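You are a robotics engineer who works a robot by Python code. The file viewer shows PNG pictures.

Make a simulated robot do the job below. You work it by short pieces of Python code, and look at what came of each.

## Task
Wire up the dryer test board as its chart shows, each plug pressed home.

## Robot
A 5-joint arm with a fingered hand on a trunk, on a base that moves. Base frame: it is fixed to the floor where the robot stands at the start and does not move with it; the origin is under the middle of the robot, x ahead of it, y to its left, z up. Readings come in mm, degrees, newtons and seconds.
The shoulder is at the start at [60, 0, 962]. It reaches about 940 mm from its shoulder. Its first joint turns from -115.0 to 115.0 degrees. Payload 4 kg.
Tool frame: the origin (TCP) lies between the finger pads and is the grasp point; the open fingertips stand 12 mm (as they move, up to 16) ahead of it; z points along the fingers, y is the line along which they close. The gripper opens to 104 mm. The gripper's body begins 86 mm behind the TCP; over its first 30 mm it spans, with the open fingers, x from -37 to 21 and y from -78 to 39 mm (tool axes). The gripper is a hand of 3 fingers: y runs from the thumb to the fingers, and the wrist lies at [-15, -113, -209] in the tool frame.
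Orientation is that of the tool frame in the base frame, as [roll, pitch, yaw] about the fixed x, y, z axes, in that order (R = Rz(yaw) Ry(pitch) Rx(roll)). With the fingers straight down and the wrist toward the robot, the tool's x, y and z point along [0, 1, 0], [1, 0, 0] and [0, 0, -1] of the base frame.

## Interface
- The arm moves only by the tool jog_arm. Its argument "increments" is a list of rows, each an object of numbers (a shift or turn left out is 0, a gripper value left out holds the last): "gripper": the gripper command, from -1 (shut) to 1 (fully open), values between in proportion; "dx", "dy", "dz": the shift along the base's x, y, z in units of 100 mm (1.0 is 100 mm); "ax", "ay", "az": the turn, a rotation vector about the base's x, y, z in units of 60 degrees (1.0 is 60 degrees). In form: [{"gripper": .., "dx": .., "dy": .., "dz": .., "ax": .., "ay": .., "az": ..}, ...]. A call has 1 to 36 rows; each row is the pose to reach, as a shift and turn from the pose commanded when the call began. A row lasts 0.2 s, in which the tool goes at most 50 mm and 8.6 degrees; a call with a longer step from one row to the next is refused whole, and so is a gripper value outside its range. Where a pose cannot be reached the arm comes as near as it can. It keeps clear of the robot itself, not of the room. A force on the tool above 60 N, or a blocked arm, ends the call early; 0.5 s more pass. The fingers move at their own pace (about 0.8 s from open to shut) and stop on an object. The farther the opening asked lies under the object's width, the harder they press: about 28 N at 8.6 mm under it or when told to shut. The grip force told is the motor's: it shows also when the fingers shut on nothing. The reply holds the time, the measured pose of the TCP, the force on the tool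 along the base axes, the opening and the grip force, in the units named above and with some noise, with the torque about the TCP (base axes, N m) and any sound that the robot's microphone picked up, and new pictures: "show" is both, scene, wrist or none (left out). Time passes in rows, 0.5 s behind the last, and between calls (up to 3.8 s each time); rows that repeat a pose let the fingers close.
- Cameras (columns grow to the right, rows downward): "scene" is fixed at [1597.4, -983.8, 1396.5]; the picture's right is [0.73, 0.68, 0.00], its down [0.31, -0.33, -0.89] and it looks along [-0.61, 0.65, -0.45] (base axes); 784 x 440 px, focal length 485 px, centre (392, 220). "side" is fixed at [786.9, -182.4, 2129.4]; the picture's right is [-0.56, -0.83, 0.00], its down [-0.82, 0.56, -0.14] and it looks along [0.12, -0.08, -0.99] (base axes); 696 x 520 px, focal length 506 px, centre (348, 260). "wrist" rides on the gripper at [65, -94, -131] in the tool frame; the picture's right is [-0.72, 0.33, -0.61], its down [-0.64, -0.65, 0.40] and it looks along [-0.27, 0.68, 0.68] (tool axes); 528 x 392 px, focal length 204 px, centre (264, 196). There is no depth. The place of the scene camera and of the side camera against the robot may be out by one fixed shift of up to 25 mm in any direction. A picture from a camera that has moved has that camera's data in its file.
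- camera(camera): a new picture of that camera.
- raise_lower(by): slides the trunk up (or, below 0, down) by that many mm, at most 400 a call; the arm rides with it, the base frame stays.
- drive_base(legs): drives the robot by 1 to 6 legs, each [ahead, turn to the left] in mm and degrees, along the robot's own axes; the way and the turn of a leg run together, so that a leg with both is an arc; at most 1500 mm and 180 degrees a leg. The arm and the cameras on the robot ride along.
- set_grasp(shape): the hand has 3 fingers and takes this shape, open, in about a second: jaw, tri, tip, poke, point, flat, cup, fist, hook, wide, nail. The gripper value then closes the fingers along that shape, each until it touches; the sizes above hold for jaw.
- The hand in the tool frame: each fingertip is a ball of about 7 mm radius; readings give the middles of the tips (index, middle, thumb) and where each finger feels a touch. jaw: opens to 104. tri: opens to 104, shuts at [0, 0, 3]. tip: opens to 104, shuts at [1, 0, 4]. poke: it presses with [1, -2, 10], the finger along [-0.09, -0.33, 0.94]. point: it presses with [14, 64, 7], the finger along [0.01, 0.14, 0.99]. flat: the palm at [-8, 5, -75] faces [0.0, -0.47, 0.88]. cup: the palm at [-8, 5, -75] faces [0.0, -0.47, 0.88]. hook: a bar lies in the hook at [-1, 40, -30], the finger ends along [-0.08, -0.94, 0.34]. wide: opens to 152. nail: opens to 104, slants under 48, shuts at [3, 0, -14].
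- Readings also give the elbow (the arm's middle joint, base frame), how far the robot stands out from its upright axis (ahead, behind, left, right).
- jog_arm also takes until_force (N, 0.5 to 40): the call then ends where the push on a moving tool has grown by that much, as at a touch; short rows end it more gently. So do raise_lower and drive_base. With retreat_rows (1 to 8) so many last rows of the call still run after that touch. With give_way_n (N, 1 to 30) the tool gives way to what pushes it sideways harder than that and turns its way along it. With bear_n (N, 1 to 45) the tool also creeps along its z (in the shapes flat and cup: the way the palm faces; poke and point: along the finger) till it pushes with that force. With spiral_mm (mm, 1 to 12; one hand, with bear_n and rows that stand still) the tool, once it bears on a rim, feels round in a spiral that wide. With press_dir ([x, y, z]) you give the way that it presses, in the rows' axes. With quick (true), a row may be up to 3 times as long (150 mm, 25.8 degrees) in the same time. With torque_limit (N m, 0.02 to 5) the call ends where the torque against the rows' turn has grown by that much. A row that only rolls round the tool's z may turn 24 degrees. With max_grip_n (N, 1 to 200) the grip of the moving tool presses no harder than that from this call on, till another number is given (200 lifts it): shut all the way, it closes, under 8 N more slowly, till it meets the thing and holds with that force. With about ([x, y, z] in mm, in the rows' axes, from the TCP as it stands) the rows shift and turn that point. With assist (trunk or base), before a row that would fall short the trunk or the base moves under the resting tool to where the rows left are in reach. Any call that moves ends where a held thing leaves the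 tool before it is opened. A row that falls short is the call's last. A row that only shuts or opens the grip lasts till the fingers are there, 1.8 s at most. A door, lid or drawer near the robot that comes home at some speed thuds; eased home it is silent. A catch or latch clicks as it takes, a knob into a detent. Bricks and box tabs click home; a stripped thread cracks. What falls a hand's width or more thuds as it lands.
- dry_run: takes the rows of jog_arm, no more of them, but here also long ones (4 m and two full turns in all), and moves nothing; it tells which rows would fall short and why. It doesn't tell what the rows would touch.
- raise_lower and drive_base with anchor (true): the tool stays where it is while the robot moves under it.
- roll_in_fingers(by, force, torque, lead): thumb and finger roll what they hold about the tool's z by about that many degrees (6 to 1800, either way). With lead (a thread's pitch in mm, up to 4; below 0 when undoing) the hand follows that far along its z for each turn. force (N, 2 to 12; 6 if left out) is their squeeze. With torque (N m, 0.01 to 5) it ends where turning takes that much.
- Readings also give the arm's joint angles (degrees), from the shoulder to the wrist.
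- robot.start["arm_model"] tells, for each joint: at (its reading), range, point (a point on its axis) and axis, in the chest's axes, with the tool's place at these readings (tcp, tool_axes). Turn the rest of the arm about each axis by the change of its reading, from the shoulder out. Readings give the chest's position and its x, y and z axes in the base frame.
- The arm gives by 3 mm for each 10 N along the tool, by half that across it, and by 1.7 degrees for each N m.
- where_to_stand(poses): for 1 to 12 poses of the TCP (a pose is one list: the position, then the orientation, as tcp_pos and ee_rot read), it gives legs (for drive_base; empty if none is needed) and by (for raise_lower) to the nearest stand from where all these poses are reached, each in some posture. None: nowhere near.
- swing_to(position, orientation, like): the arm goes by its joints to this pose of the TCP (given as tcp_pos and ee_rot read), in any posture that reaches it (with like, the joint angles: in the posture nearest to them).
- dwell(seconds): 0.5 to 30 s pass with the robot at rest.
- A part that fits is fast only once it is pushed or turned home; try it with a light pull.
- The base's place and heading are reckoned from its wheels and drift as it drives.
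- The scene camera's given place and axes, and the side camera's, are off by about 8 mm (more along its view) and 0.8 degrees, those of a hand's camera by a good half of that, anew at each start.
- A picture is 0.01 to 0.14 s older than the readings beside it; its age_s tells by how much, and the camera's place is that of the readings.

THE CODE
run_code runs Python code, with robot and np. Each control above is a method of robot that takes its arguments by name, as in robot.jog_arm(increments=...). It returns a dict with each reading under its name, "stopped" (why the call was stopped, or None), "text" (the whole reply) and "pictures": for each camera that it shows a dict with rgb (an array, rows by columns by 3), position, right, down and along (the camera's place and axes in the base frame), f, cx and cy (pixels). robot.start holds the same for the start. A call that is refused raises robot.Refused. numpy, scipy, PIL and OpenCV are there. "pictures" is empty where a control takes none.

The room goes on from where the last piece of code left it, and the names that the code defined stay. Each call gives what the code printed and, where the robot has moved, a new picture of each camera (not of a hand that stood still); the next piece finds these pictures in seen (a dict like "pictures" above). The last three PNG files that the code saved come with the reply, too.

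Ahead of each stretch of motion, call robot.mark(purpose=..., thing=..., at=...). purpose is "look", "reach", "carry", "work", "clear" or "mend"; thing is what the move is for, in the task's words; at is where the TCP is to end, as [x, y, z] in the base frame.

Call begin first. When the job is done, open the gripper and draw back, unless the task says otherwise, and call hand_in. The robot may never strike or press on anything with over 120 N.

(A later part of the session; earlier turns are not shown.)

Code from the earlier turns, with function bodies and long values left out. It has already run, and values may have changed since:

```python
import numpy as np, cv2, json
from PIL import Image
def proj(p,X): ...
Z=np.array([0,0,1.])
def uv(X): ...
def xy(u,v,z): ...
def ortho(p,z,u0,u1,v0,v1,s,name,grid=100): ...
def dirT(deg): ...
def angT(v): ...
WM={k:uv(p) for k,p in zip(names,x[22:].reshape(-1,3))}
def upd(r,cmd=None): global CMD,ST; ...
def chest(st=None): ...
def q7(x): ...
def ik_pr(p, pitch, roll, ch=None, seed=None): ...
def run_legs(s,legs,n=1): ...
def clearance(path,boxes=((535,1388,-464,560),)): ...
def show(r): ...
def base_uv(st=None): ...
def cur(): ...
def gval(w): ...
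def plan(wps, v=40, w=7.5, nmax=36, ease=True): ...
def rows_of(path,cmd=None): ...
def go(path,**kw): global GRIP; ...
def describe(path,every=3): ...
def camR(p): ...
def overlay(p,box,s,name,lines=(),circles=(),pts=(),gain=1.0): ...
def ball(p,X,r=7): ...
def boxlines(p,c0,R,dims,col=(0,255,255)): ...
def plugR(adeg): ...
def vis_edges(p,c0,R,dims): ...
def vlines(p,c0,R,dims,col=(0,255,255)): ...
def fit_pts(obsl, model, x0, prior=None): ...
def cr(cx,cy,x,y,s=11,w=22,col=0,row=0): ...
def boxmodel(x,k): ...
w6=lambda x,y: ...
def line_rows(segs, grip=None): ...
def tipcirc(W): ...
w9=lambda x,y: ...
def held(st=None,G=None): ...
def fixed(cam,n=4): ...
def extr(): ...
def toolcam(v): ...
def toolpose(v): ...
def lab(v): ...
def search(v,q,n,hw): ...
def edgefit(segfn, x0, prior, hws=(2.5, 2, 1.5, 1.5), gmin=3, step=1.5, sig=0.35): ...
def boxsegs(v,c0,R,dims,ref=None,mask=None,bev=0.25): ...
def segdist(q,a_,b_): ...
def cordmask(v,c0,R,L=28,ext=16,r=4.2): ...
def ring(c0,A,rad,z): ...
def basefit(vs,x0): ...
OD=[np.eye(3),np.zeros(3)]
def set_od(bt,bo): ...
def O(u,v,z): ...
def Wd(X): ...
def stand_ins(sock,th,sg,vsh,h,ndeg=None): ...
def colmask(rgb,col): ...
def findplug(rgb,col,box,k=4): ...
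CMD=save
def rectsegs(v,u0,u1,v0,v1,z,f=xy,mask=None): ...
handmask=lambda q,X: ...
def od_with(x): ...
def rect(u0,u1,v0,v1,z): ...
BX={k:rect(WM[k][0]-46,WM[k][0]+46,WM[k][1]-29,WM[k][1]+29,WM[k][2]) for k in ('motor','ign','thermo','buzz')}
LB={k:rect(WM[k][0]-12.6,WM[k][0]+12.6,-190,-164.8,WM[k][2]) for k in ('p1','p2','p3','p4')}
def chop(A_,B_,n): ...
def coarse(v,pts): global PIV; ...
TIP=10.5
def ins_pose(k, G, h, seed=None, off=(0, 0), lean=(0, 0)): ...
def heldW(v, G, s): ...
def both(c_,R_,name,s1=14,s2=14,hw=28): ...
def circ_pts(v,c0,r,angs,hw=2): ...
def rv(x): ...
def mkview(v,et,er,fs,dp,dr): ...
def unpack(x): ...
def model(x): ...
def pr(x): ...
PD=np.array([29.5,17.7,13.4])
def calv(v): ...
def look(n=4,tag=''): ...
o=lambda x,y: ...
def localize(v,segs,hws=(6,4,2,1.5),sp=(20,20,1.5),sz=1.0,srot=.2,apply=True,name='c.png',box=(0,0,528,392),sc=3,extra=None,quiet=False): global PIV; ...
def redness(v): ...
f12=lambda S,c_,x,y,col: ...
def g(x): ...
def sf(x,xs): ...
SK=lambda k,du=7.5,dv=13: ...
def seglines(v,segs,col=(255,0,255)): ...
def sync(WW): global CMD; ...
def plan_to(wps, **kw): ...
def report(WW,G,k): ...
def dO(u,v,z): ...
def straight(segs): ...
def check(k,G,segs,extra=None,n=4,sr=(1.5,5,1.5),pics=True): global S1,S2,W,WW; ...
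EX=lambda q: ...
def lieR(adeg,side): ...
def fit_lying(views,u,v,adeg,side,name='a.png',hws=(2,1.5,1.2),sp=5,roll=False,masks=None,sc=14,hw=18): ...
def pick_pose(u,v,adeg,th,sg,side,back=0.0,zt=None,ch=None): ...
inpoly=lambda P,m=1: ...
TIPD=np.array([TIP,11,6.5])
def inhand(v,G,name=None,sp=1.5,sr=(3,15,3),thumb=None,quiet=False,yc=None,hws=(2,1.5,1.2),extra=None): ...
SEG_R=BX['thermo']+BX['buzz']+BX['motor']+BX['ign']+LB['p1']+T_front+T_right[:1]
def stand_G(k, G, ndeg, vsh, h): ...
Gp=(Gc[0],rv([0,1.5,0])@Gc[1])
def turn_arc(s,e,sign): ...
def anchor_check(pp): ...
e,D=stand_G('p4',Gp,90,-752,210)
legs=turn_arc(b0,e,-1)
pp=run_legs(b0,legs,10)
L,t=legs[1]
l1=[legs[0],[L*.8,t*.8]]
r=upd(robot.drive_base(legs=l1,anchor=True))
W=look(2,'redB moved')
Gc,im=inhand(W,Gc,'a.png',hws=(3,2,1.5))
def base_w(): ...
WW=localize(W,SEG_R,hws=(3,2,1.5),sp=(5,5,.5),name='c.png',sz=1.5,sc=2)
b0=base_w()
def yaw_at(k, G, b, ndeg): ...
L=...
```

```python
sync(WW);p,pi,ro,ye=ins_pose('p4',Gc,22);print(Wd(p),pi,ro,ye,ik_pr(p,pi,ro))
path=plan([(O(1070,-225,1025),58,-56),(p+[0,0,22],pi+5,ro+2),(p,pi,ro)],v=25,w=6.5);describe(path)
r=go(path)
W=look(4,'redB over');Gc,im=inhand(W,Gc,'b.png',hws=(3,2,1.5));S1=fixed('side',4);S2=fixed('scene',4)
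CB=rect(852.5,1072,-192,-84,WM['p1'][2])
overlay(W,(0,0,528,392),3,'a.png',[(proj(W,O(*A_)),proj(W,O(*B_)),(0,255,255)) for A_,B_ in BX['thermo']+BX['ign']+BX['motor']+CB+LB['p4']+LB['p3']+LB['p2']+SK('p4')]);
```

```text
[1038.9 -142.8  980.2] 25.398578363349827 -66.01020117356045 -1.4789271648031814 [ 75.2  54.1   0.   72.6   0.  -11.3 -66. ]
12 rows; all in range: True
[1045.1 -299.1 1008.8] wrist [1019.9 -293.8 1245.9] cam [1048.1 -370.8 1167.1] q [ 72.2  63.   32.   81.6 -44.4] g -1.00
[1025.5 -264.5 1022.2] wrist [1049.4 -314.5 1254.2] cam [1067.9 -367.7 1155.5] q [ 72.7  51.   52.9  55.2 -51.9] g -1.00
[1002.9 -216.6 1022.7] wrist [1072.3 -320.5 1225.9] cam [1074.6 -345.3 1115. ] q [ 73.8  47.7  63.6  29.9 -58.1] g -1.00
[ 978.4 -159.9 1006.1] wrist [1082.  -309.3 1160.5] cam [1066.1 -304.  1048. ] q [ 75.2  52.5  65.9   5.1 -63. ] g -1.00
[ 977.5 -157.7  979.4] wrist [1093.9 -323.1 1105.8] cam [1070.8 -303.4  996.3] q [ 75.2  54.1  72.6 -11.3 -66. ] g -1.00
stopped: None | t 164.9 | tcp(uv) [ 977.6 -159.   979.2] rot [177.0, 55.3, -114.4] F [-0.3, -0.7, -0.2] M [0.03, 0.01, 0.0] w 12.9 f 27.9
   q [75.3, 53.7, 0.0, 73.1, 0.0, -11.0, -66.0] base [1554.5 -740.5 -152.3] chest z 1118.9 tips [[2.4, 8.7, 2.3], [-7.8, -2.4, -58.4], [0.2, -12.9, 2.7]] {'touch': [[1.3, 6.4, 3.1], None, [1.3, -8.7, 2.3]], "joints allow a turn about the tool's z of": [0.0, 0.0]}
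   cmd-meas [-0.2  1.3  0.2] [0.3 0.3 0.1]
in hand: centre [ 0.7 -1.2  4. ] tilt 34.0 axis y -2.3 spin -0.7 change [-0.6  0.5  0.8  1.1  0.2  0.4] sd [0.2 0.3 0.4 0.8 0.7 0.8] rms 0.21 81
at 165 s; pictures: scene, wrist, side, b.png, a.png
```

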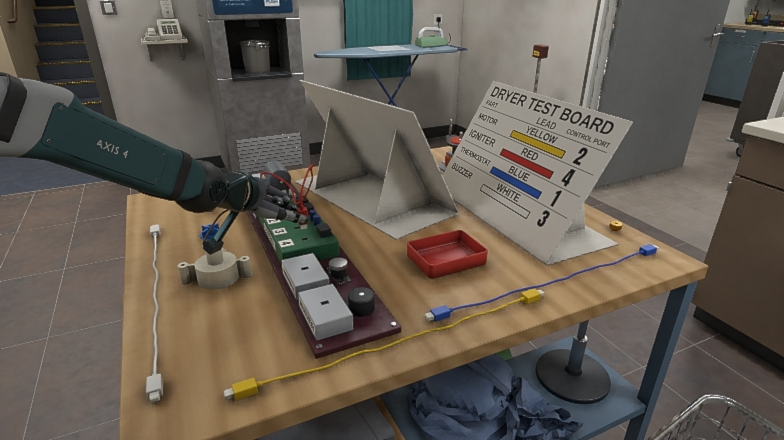

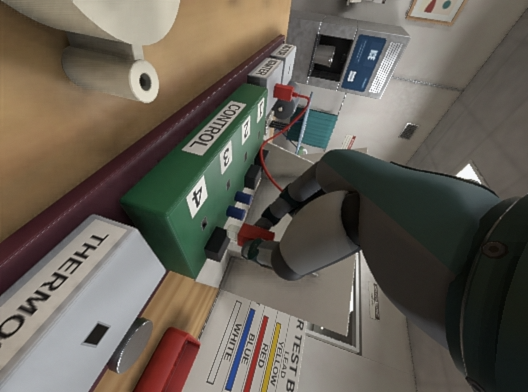

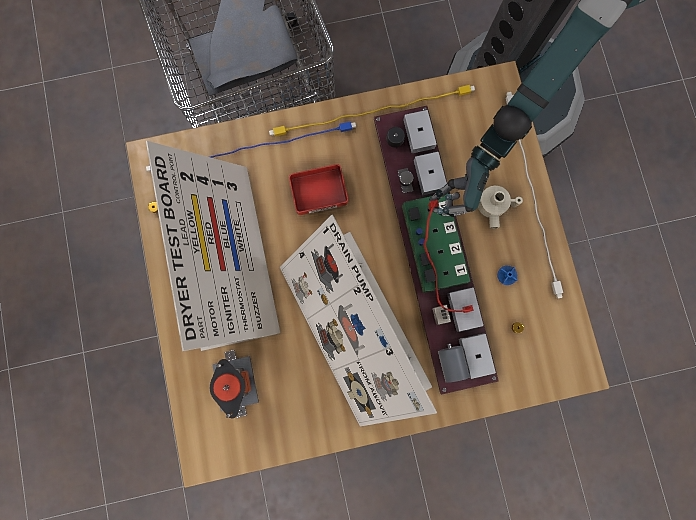

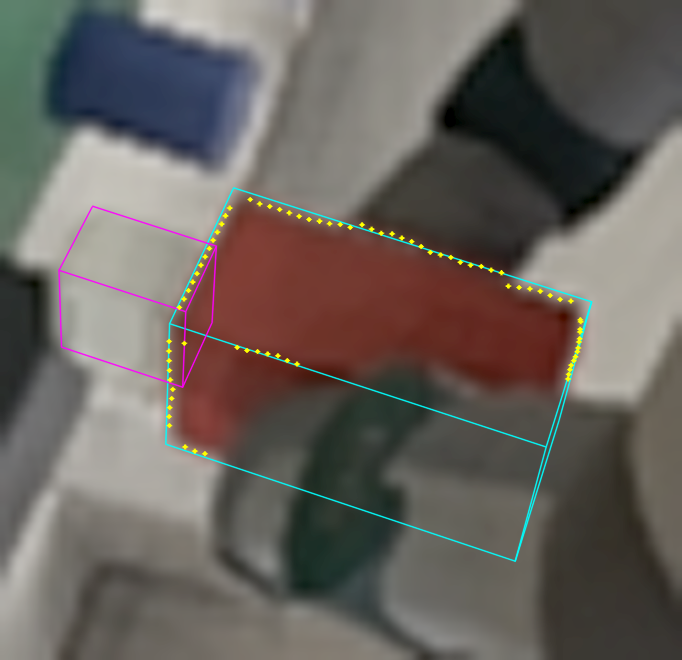

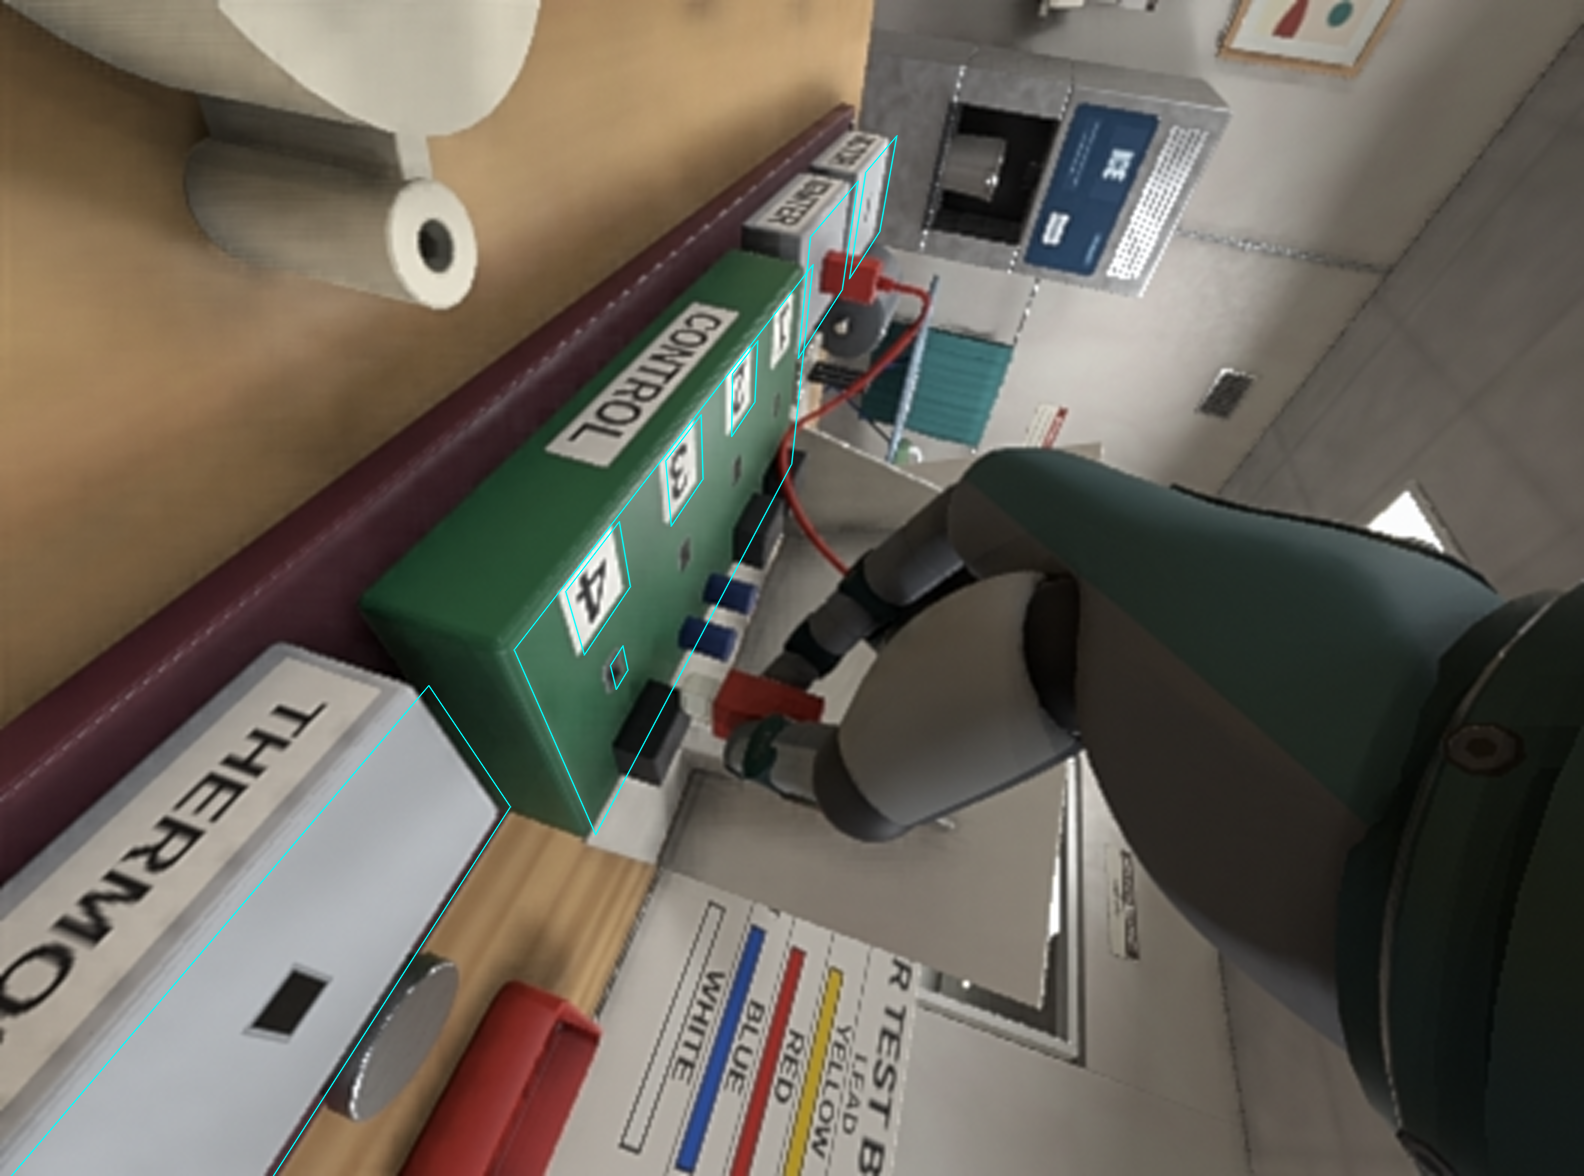

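```python
SEG=LB['p4']+LB['p3']+LB['p2']+LB['p1']+SK('thermo',7.7,12)+BX['thermo'][2:]+SK('p4',7.4,11.6)
WW=localize(W,SEG,hws=(4,2,1.5,1.2),sp=(4,4,.3),name='c.png',sz=3,box=(40,90,290,370),sc=4)
c_,R_=report(WW,Gc,'p4');both(c_,R_,'a.png',14,14,18)
overlay(WW,(190,205,280,255),14,'b.png',vlines(WW,c_,R_,PD)+vlines(WW,c_+R_[:,0]*(PD[0]/2+TIP/2),R_,TIPD,(255,255,0))+seglines(WW,SK('p4',7.4,11.6))+[(proj(WW,xy(*WM['p4'])),proj(WW,xy(*WM['p4'])+30*Z),(255,0,255))],gain=1.6);
```

```text
localize [1.9, 0.32, 0.0, 1.45, 0.65, 0.04, -0.0] sd [0.05, 0.14, 0.17, 0.06] rms 0.25 244
tip end - socket [-1.4 -0.8 23.7] lean [ 0.3 -0. ] yaw -2.8
at 165 s; pictures: c.png, a.png, b.png
```

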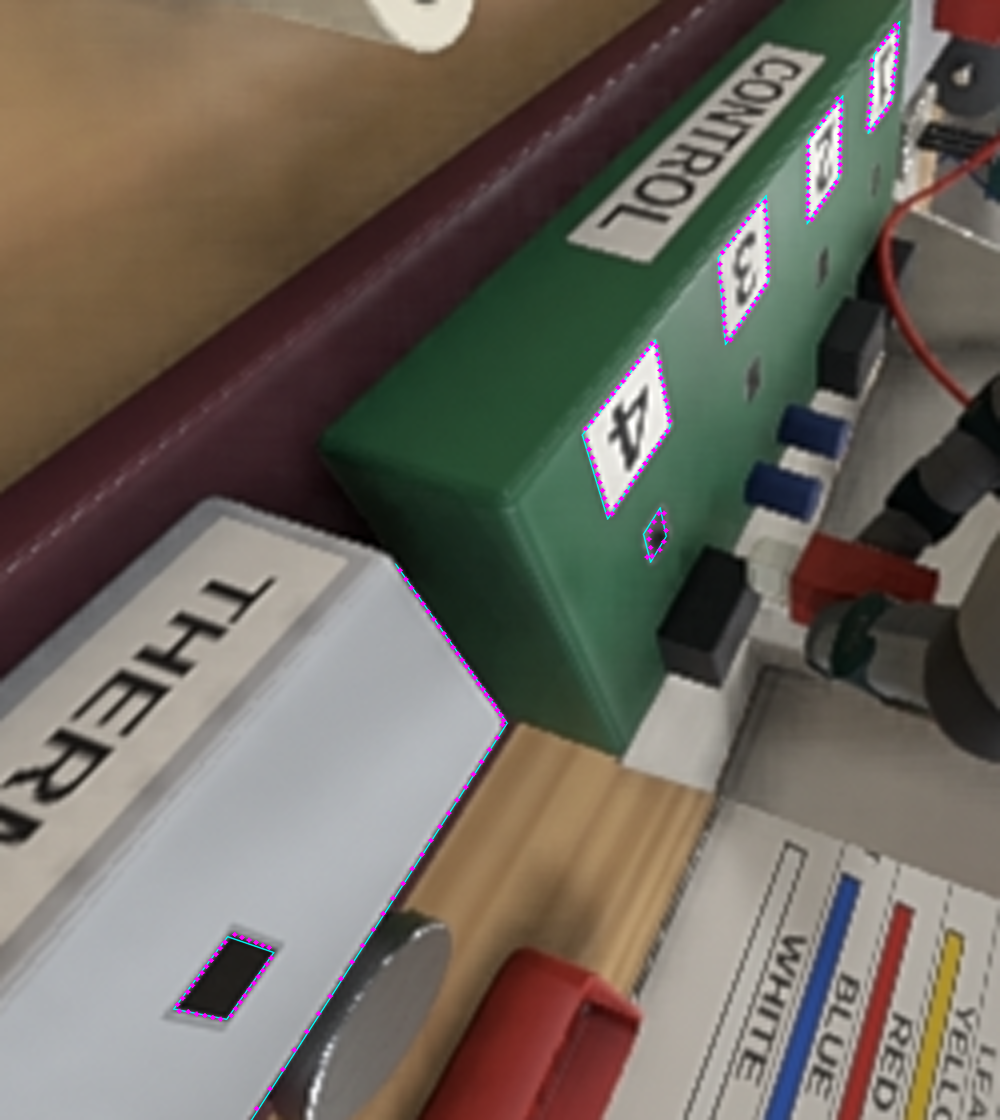

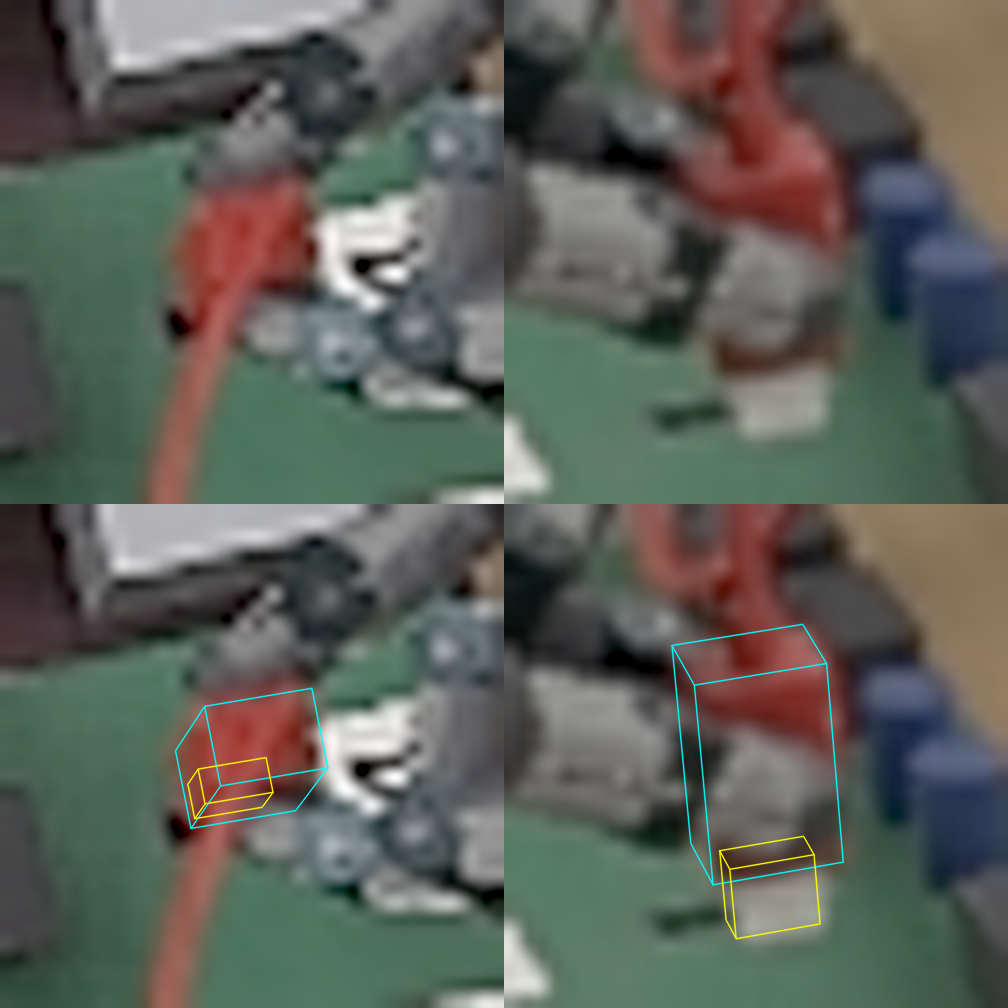

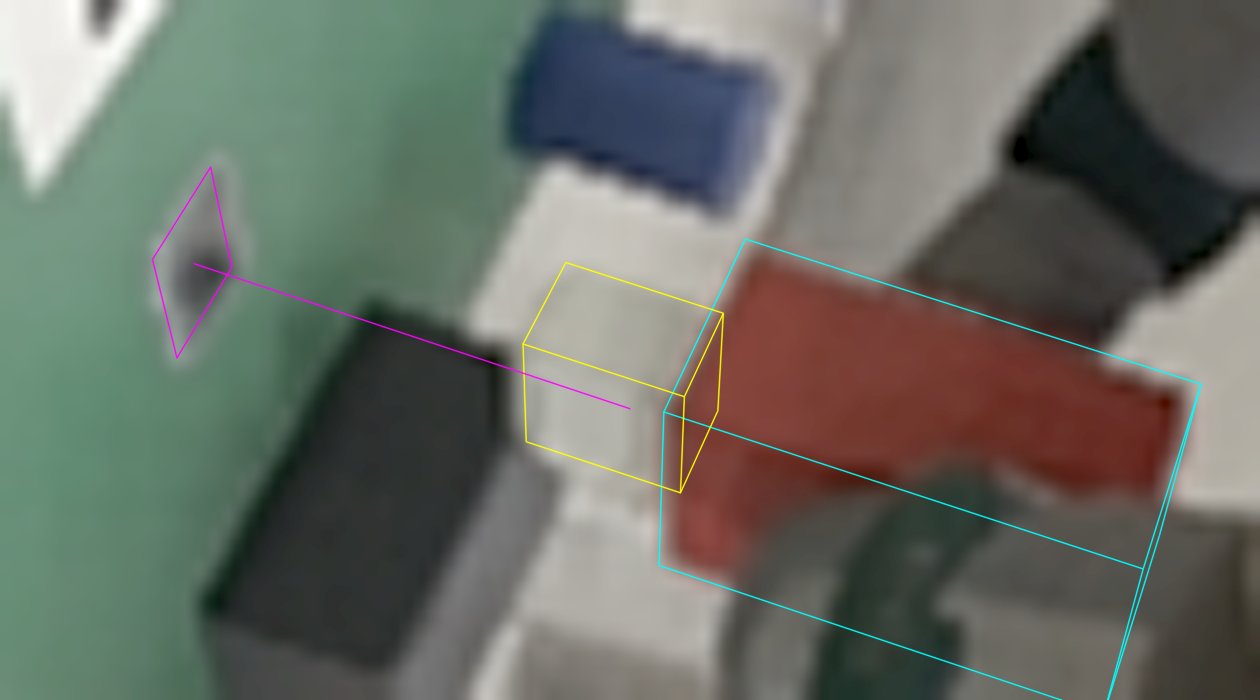

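```python
Gc=(Gc[0]+toolpose(WW)[1].T@xy(-.3,1.3,0),Gc[1]);sync(WW)
r=go(straight([(dO(1.6,-.5,-12),5),(dO(1.6,-.5,-20.5),3)]))
def check(k,G,segs,extra=None,n=4,sr=(1.5,5,1.5),pics=True,yc=None,sp=1.5,hws=(3,2,1.5,1.2)):
    global W,WW,S1,S2
    W=look(n,'chk');WW=localize(W,segs,hws=hws,sp=(3,3,.3),name=None,extra=extra,sz=3)
    G2,im=inhand(W,G,sr=sr,yc=G[0][1] if yc is None else yc,sp=sp);report(WW,G,k);c_,R_=report(WW,G2,k)
    if pics:
        S1=fixed('side',4);S2=fixed('scene',4);both(c_,R_,'a.png',12,12,18)
        overlay(WW,(210,200,285,275),11,'b.png',vlines(WW,c_,R_,PD)+vlines(WW,c_+R_[:,0]*(PD[0]/2+TIP/2),R_,TIPD,(255,255,0))+seglines(WW,SK(k,7.4,11.6))+[(proj(WW,xy(*WM[k])),proj(WW,xy(*WM[k])+30*Z),(255,0,255))],gain=1.6)
    return G2
SEG=LB['p4']+LB['p3']+LB['p2']+LB['p1']+SK('thermo',7.7,12)+BX['thermo'][2:]
G2=check('p4',Gc,SEG)
```

```text
stopped: None | t 166.4 | tcp(uv) [ 980.2 -159.6  957.7] rot [177.2, 55.3, -114.3] F [0.1, -0.4, -1.3] M [0.02, 0.0, 0.04] w 12.9 f 27.8
   q [75.3, 55.6, 0.0, 73.2, 0.0, -12.9, -66.1] base [1554.5 -740.4 -152.3] chest z 1118.8 tips [[2.4, 8.7, 2.3], [-7.8, -2.4, -58.4], [1.3, -13.4, 1.6]] {'touch': [[2.8, 5.7, 1.8], None, [2.1, -7.3, 1.9]], "joints allow a turn about the tool's z of": [0.0, 0.0]}
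   cmd-meas [-0.3 -0.1  2.8] [ 0.6  0.4 -0. ]
localize [0.8, -1.79, 0.13, 1.94, 0.71, 0.06, -0.06] sd [0.06, 0.16, 0.18, 0.06] rms 0.26 217
in hand: centre [ 1.3 -1.9  3.4] tilt 33.4 axis y -1.5 spin 1.0 change [ 1.3 -1.1 -1.7  1.   0.6  1.6] sd [0.2 0.3 0.4 0.8 0.7 0.7] rms 0.20 83
tip end - socket [-0.4  0.9  3. ] lean [ 0.3 -0.1] yaw -3.0
tip end - socket [ 0.1 -1.6  2.9] lean [-0.5 -0.7] yaw -4.8
at 166 s; pictures: scene, wrist, side, a.png, b.png
```

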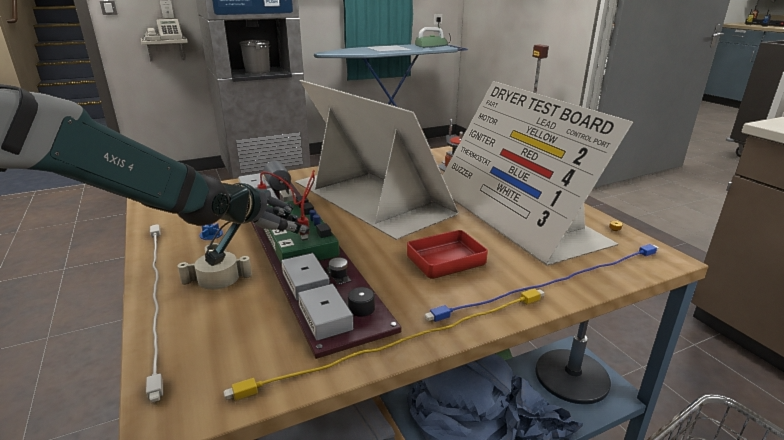

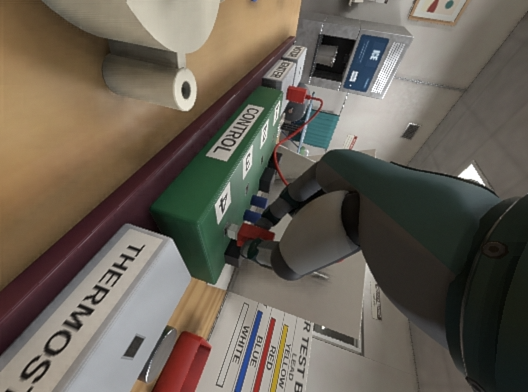

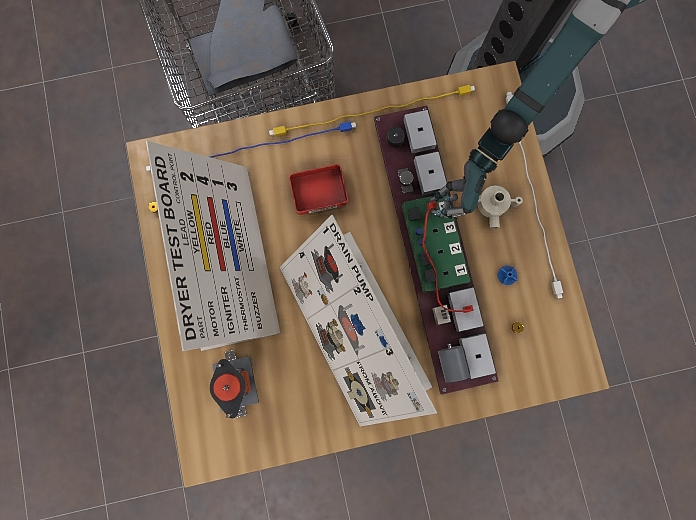

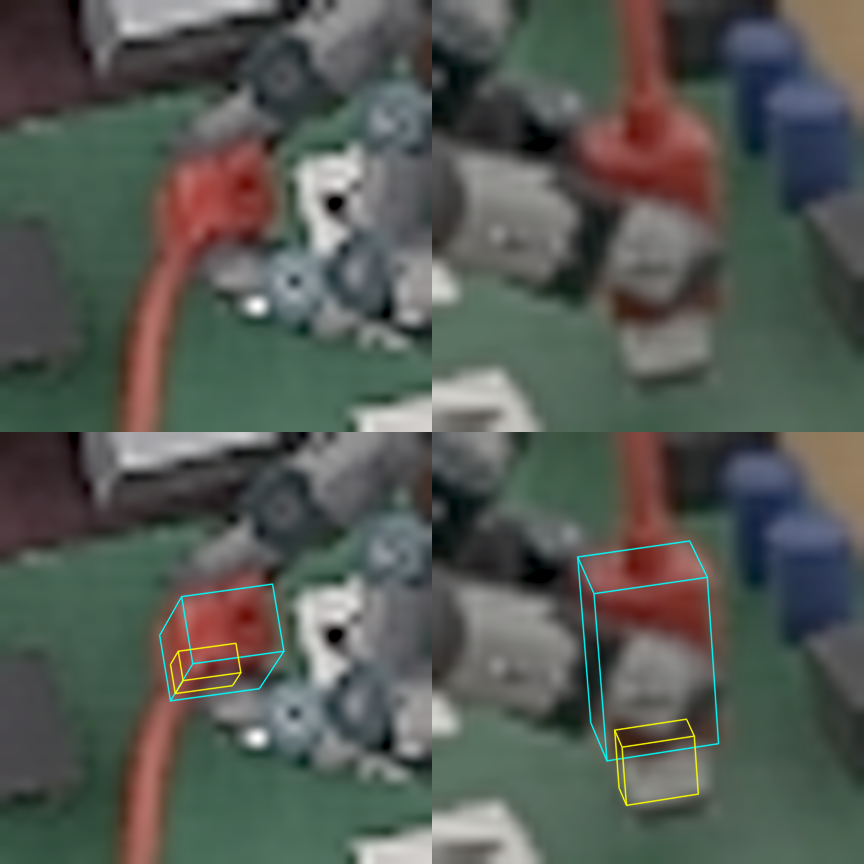

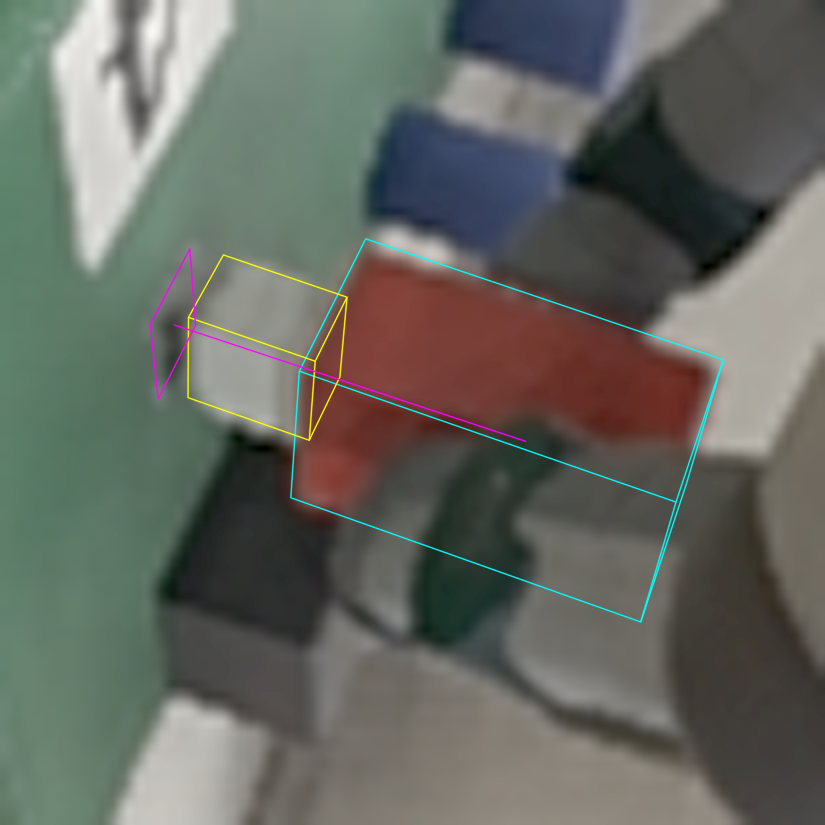

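```python
def tipnow(WW,G,k):
    pw,Rw=toolpose(WW);return uv(pw+Rw@(G[0]+G[1][:,0]*(PD[0]/2+TIP)))-WM[k]
def insert(k,G,segs,corr=(0,0),extra=None):
    global W,WW
    h0=tipnow(WW,G,k)[2];robot.mark(purpose='work',thing=THING,at=[float(x) for x in CMD[0]-(h0+10)*Z])
    d=dO(corr[0],corr[1],-min(1.5,max(h0-1.5,0)));r=go(straight([(d,1.3),(dO(corr[0],corr[1],-(h0+11)),1.3)]),until_force=6)
    W=look(2,'in');WW=localize(W,segs,hws=(3,2,1.5),sp=(3,3,.3),name=None,extra=extra,sz=3,quiet=True);G2,_=inhand(W,G,sr=(1.5,5,1.5),yc=G[0][1],quiet=True)
    t=tipnow(WW,G2,k);print('tip',t)
    if t[2]>-2.5 and not r.get('heard'): print('NOT IN');return False,G2
    r=go(straight([(dO(0,0,-(t[2]+10+11)),1.5)]),until_force=24);print('heard',r.get('heard'))
    return r,G2
THING='red plug, control port 4'
r,G2=insert('p4',Gc,SEG)
G2=check('p4',G2,SEG)
```

```text
stopped: stopped in row 10: the force on the tool changed by as much as was asked; the commanded pose now lies on the row's line, as far along as the tool got | t 169.0 | tcp(uv) [ 979.9 -161.3  954.3] rot [177.0, 55.4, -114.5] F [0.8, -0.9, 1.6] M [0.02, -0.06, -0.02] w 12.8 f 27.5
   q [75.3, 56.1, 0.0, 73.2, 0.0, -13.5, -66.1] base [1554.7 -740.8 -152.3] chest z 1118.8 tips [[1.3, 9.1, 1.9], [-7.8, -2.4, -58.4], [1.3, -13.4, 1.6]] {'touch': [[1.1, 6.3, 1.8], None, [2.7, -8.5, 1.9]], "joints allow a turn about the tool's z of": [0.0, 0.0], 'stopped in row 10': "the force on the tool changed by as much as was asked; the commanded pose now lies on the row's line, as far along as the tool got"}
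   cmd-meas [ 0.   1.6 -7.8] [ 0.5  0.3 -0. ]
tip [ 0.5 -1.1 -2.2]
NOT IN
localize [0.05, -0.08, 0.04, 0.41, 0.53, 0.14, -0.02] sd [0.07, 0.18, 0.18, 0.06] rms 0.26 211
in hand: centre [ 0.9 -1.7  3.7] tilt 34.7 axis y -3.0 spin 1.5 change [ 0.2 -0.3 -0.4  0.4 -0.2  0.3] sd [0.2 0.3 0.4 0.7 0.8 0.8] rms 0.21 80
tip end - socket [ 0.4 -1.  -2.2] lean [1.1 0.4] yaw -4.8
tip end - socket [ 0.7 -1.4 -2.2] lean [1.1 0.6] yaw -5.3
at 169 s; pictures: scene, wrist, side, a.png, b.png
```

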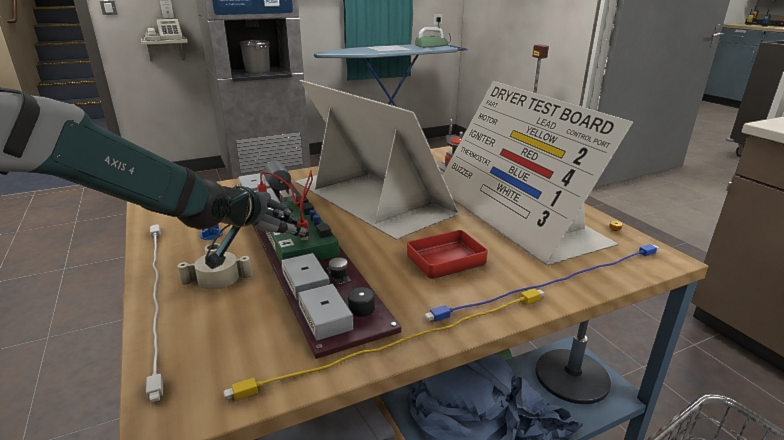

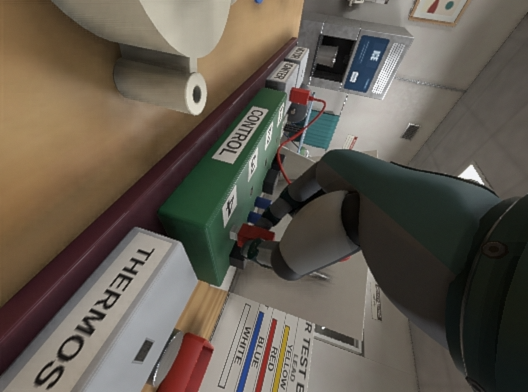

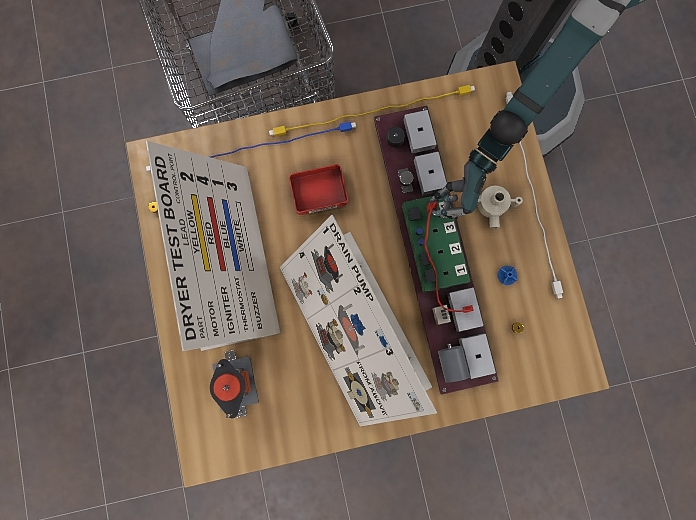

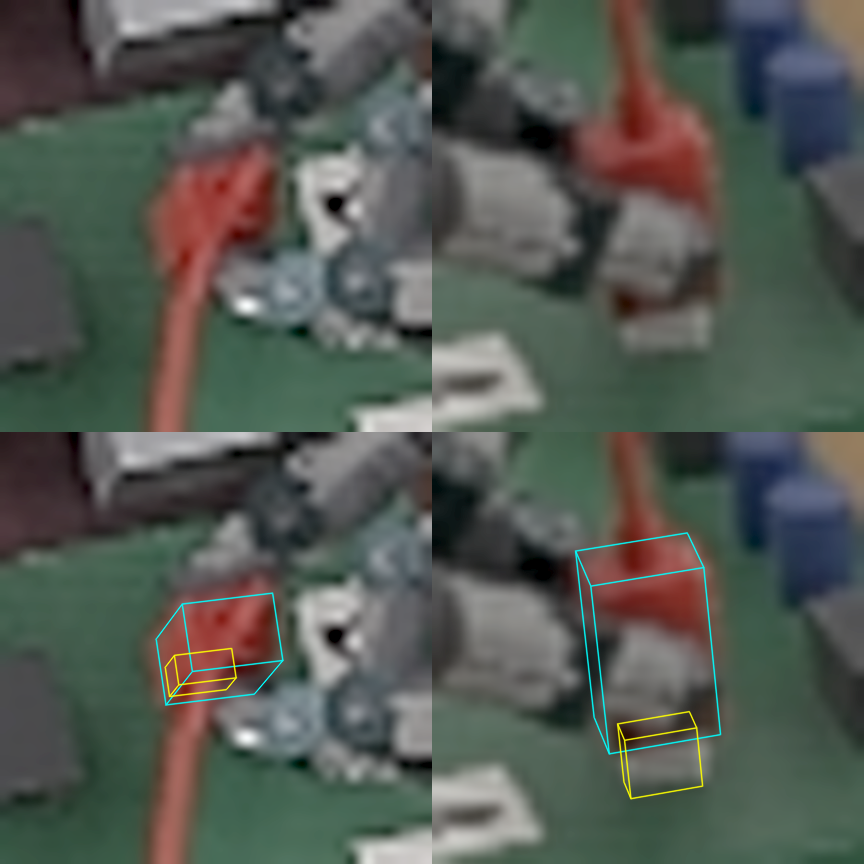

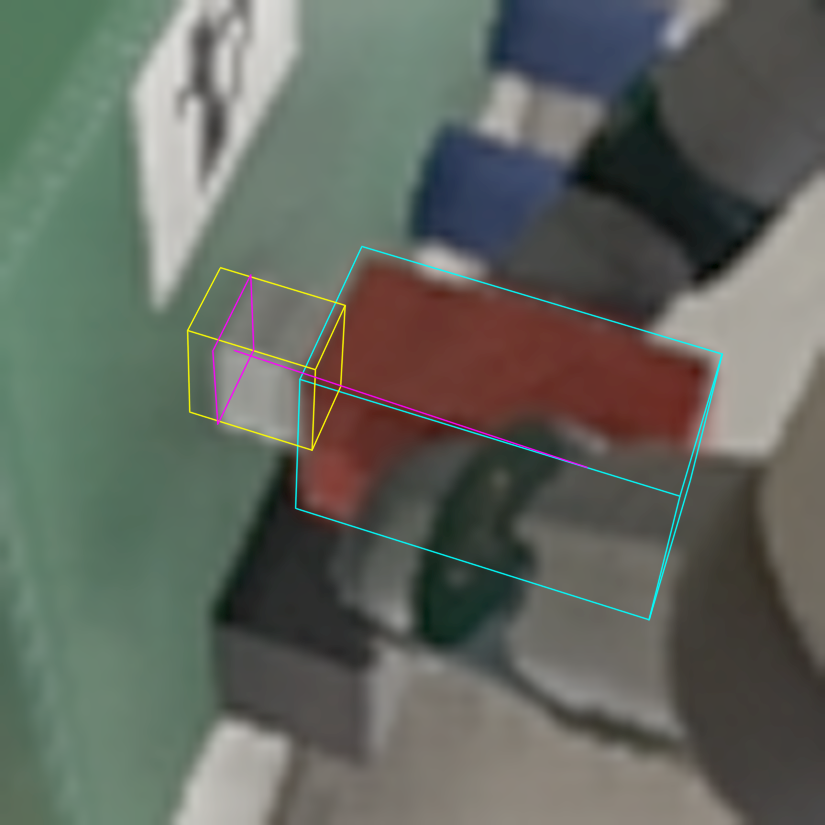

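```python
r=go(straight([(dO(0.3,0,-19),1.5)]),until_force=24);print('heard',r.get('heard'))
G2=check('p4',G2,SEG)
```

```text
stopped: None | t 172.0 | tcp(uv) [ 980.1 -160.5  943.1] rot [176.2, 55.8, -115.0] F [2.1, -0.5, 16.5] M [-0.02, 0.02, 0.0] w 12.9 f 28.5
   q [75.2, 57.7, 0.0, 72.7, 0.0, -15.2, -66.1] base [1554.  -741.6 -152.3] chest z 1119.3 tips [[1.3, 9.1, 1.9], [-7.8, -2.4, -58.4], [-0.4, -12.3, 1.9]] {'touch': [[1.2, 5.7, 1.9], None, [-0.3, -7.4, 1.4]], "joints allow a turn about the tool's z of": [0.0, 0.0], 'heard': 'snap'}
   cmd-meas [ 0.1 -0.8 -7.8] [-0.4 -0.4 -0.2]
heard snap
localize [0.63, -1.83, 0.19, 1.04, 0.39, 0.34, -0.08] sd [0.09, 0.26, 0.19, 0.06] rms 0.31 185
in hand: centre [ 1.5 -1.7  4.4] tilt 36.4 axis y -3.7 spin -0.2 change [ 0.6  0.   0.7 -1.  -1.6 -1.5] sd [0.2 0.4 0.5 1.1 1.9 1.1] rms 0.23 56
tip end - socket [ -0.2  -0.6 -12.5] lean [0.6 1. ] yaw -5.6
tip end - socket [  0.1   0.4 -13.4] lean [1.3 2.7] yaw -4.0
at 172 s; pictures: scene, wrist, side, a.png, b.png
```

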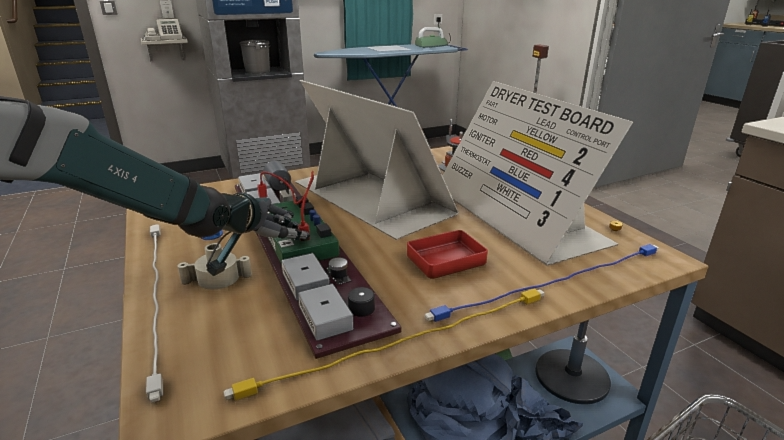

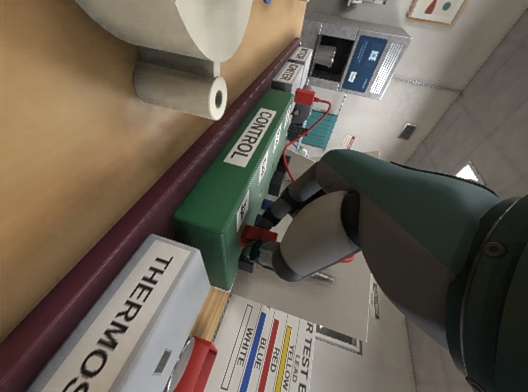

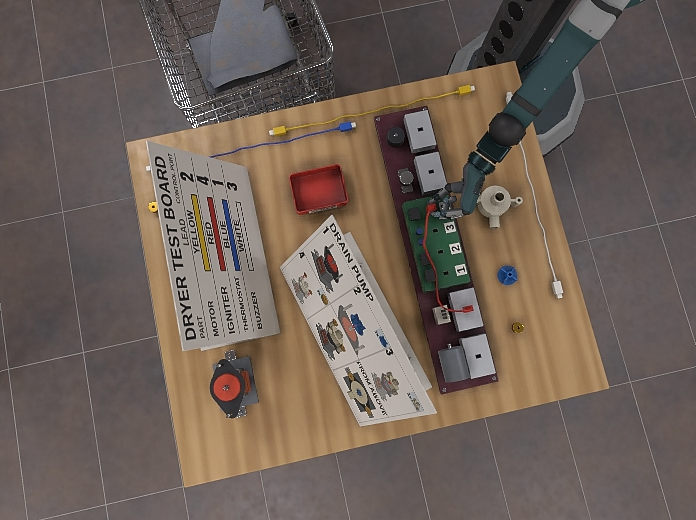

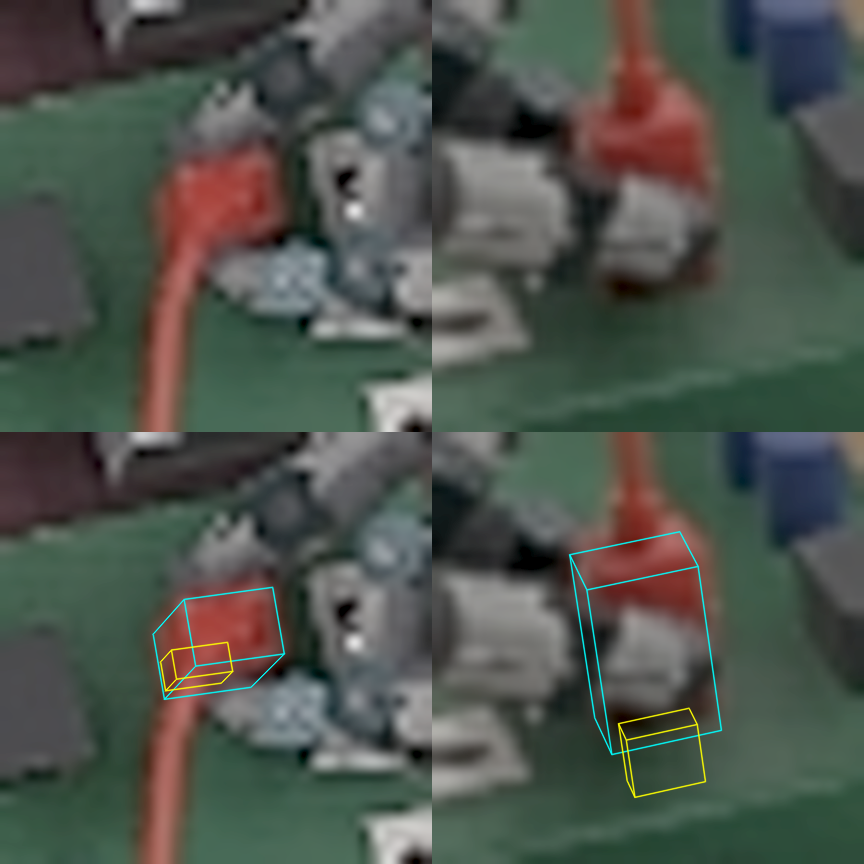

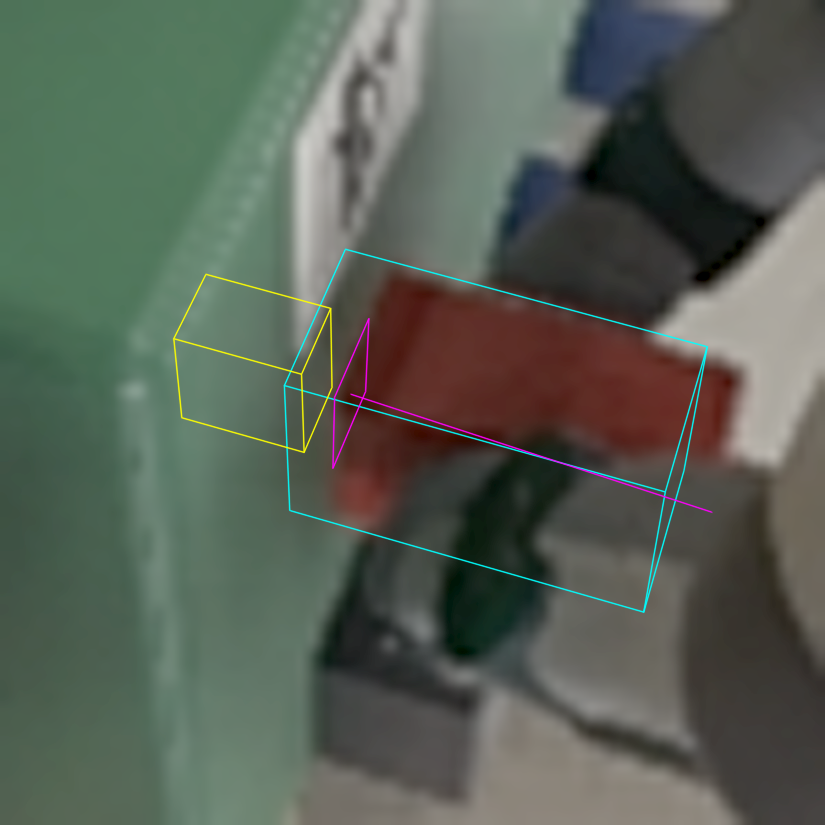

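```python
def pull_test(first=14.5):
    d=dO(0,0,first);r=go(straight([(d,3),(d,3),(d,3)]))
    if r['mean force'][2]>-2.0:
        d=dO(0,0,min(3.5,(r['mean force'][2]+3.5)*.6));r=go(straight([(d,2),(d,3),(d,3)]))
    return r['mean force'][2]
def release(w0,dist=95,extra=np.zeros(3)):
    zt=CMD[1][:,2];robot.mark(purpose='clear',thing=THING,at=[float(k) for k in CMD[0]-dist*zt+extra]);d=dO(0,0,-2)
    return go(straight([(d,3,gval(w0)),(d,3,gval(w0+11)),(d,3,gval(w0+13)),(d-20*zt,10),(d-dist*zt+extra,20,gval(36))]))
f=pull_test();print('pull',f)
if f<-2:
    r=release(13,extra=dO(0,0,15))
    W=look(4,'after p4');S1=fixed('side',4);S2=fixed('scene',4)
    Image.fromarray(ortho(S1,930,600,1400,-480,100,1.6,None)).save('a.png');overlay(S2,(220,150,380,270),7,'b.png');
```

```text
stopped: None | t 173.5 | tcp(uv) [ 979.5 -159.1  946. ] rot [177.4, 55.1, -114.0] F [2.2, 3.3, -2.3] M [-0.01, -0.06, 0.03] w 13.1 f 28.0
   q [75.3, 56.8, 0.0, 73.0, 0.0, -13.8, -66.1] base [1554.2 -739.3 -152.3] chest z 1118.7 tips [[1.3, 9.1, 1.9], [-7.8, -2.4, -58.4], [1.9, -13.1, 1.8]] {'mean force': [1.1, 4.01, -2.64], 'touch': [[1.4, 6.0, 2.9], None, [1.9, -8.5, 2.9]], "joints allow a turn about the tool's z of": [0.0, 0.0]}
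   cmd-meas [ 0.7 -2.2  3.8] [ 0.3  0.2 -0.2]
pull -2.64
stopped: None | t 176.4 | tcp(uv) [ 981.  -237.6 1017. ] rot [176.7, 55.3, -110.6] F [-0.3, 0.2, -0.3] M [-0.01, 0.02, 0.02] w 34.5 f 0.1
   q [71.2, 41.1, 0.0, 90.4, 0.0, -15.7, -66.0] base [1553.3 -741.1 -152.3] chest z 1119.3 tips [[-0.1, 24.7, 3.9], [-8.9, -4.4, -46.8], [-0.2, -26.5, 2.4]] {"joints allow a turn about the tool's z of": [0.0, 0.0]}
   cmd-meas [-0.2 -1.9 -0.3] [ 0.1 -0.2 -0.1]
at 176 s; pictures: scene, wrist, side, a.png, b.png
```

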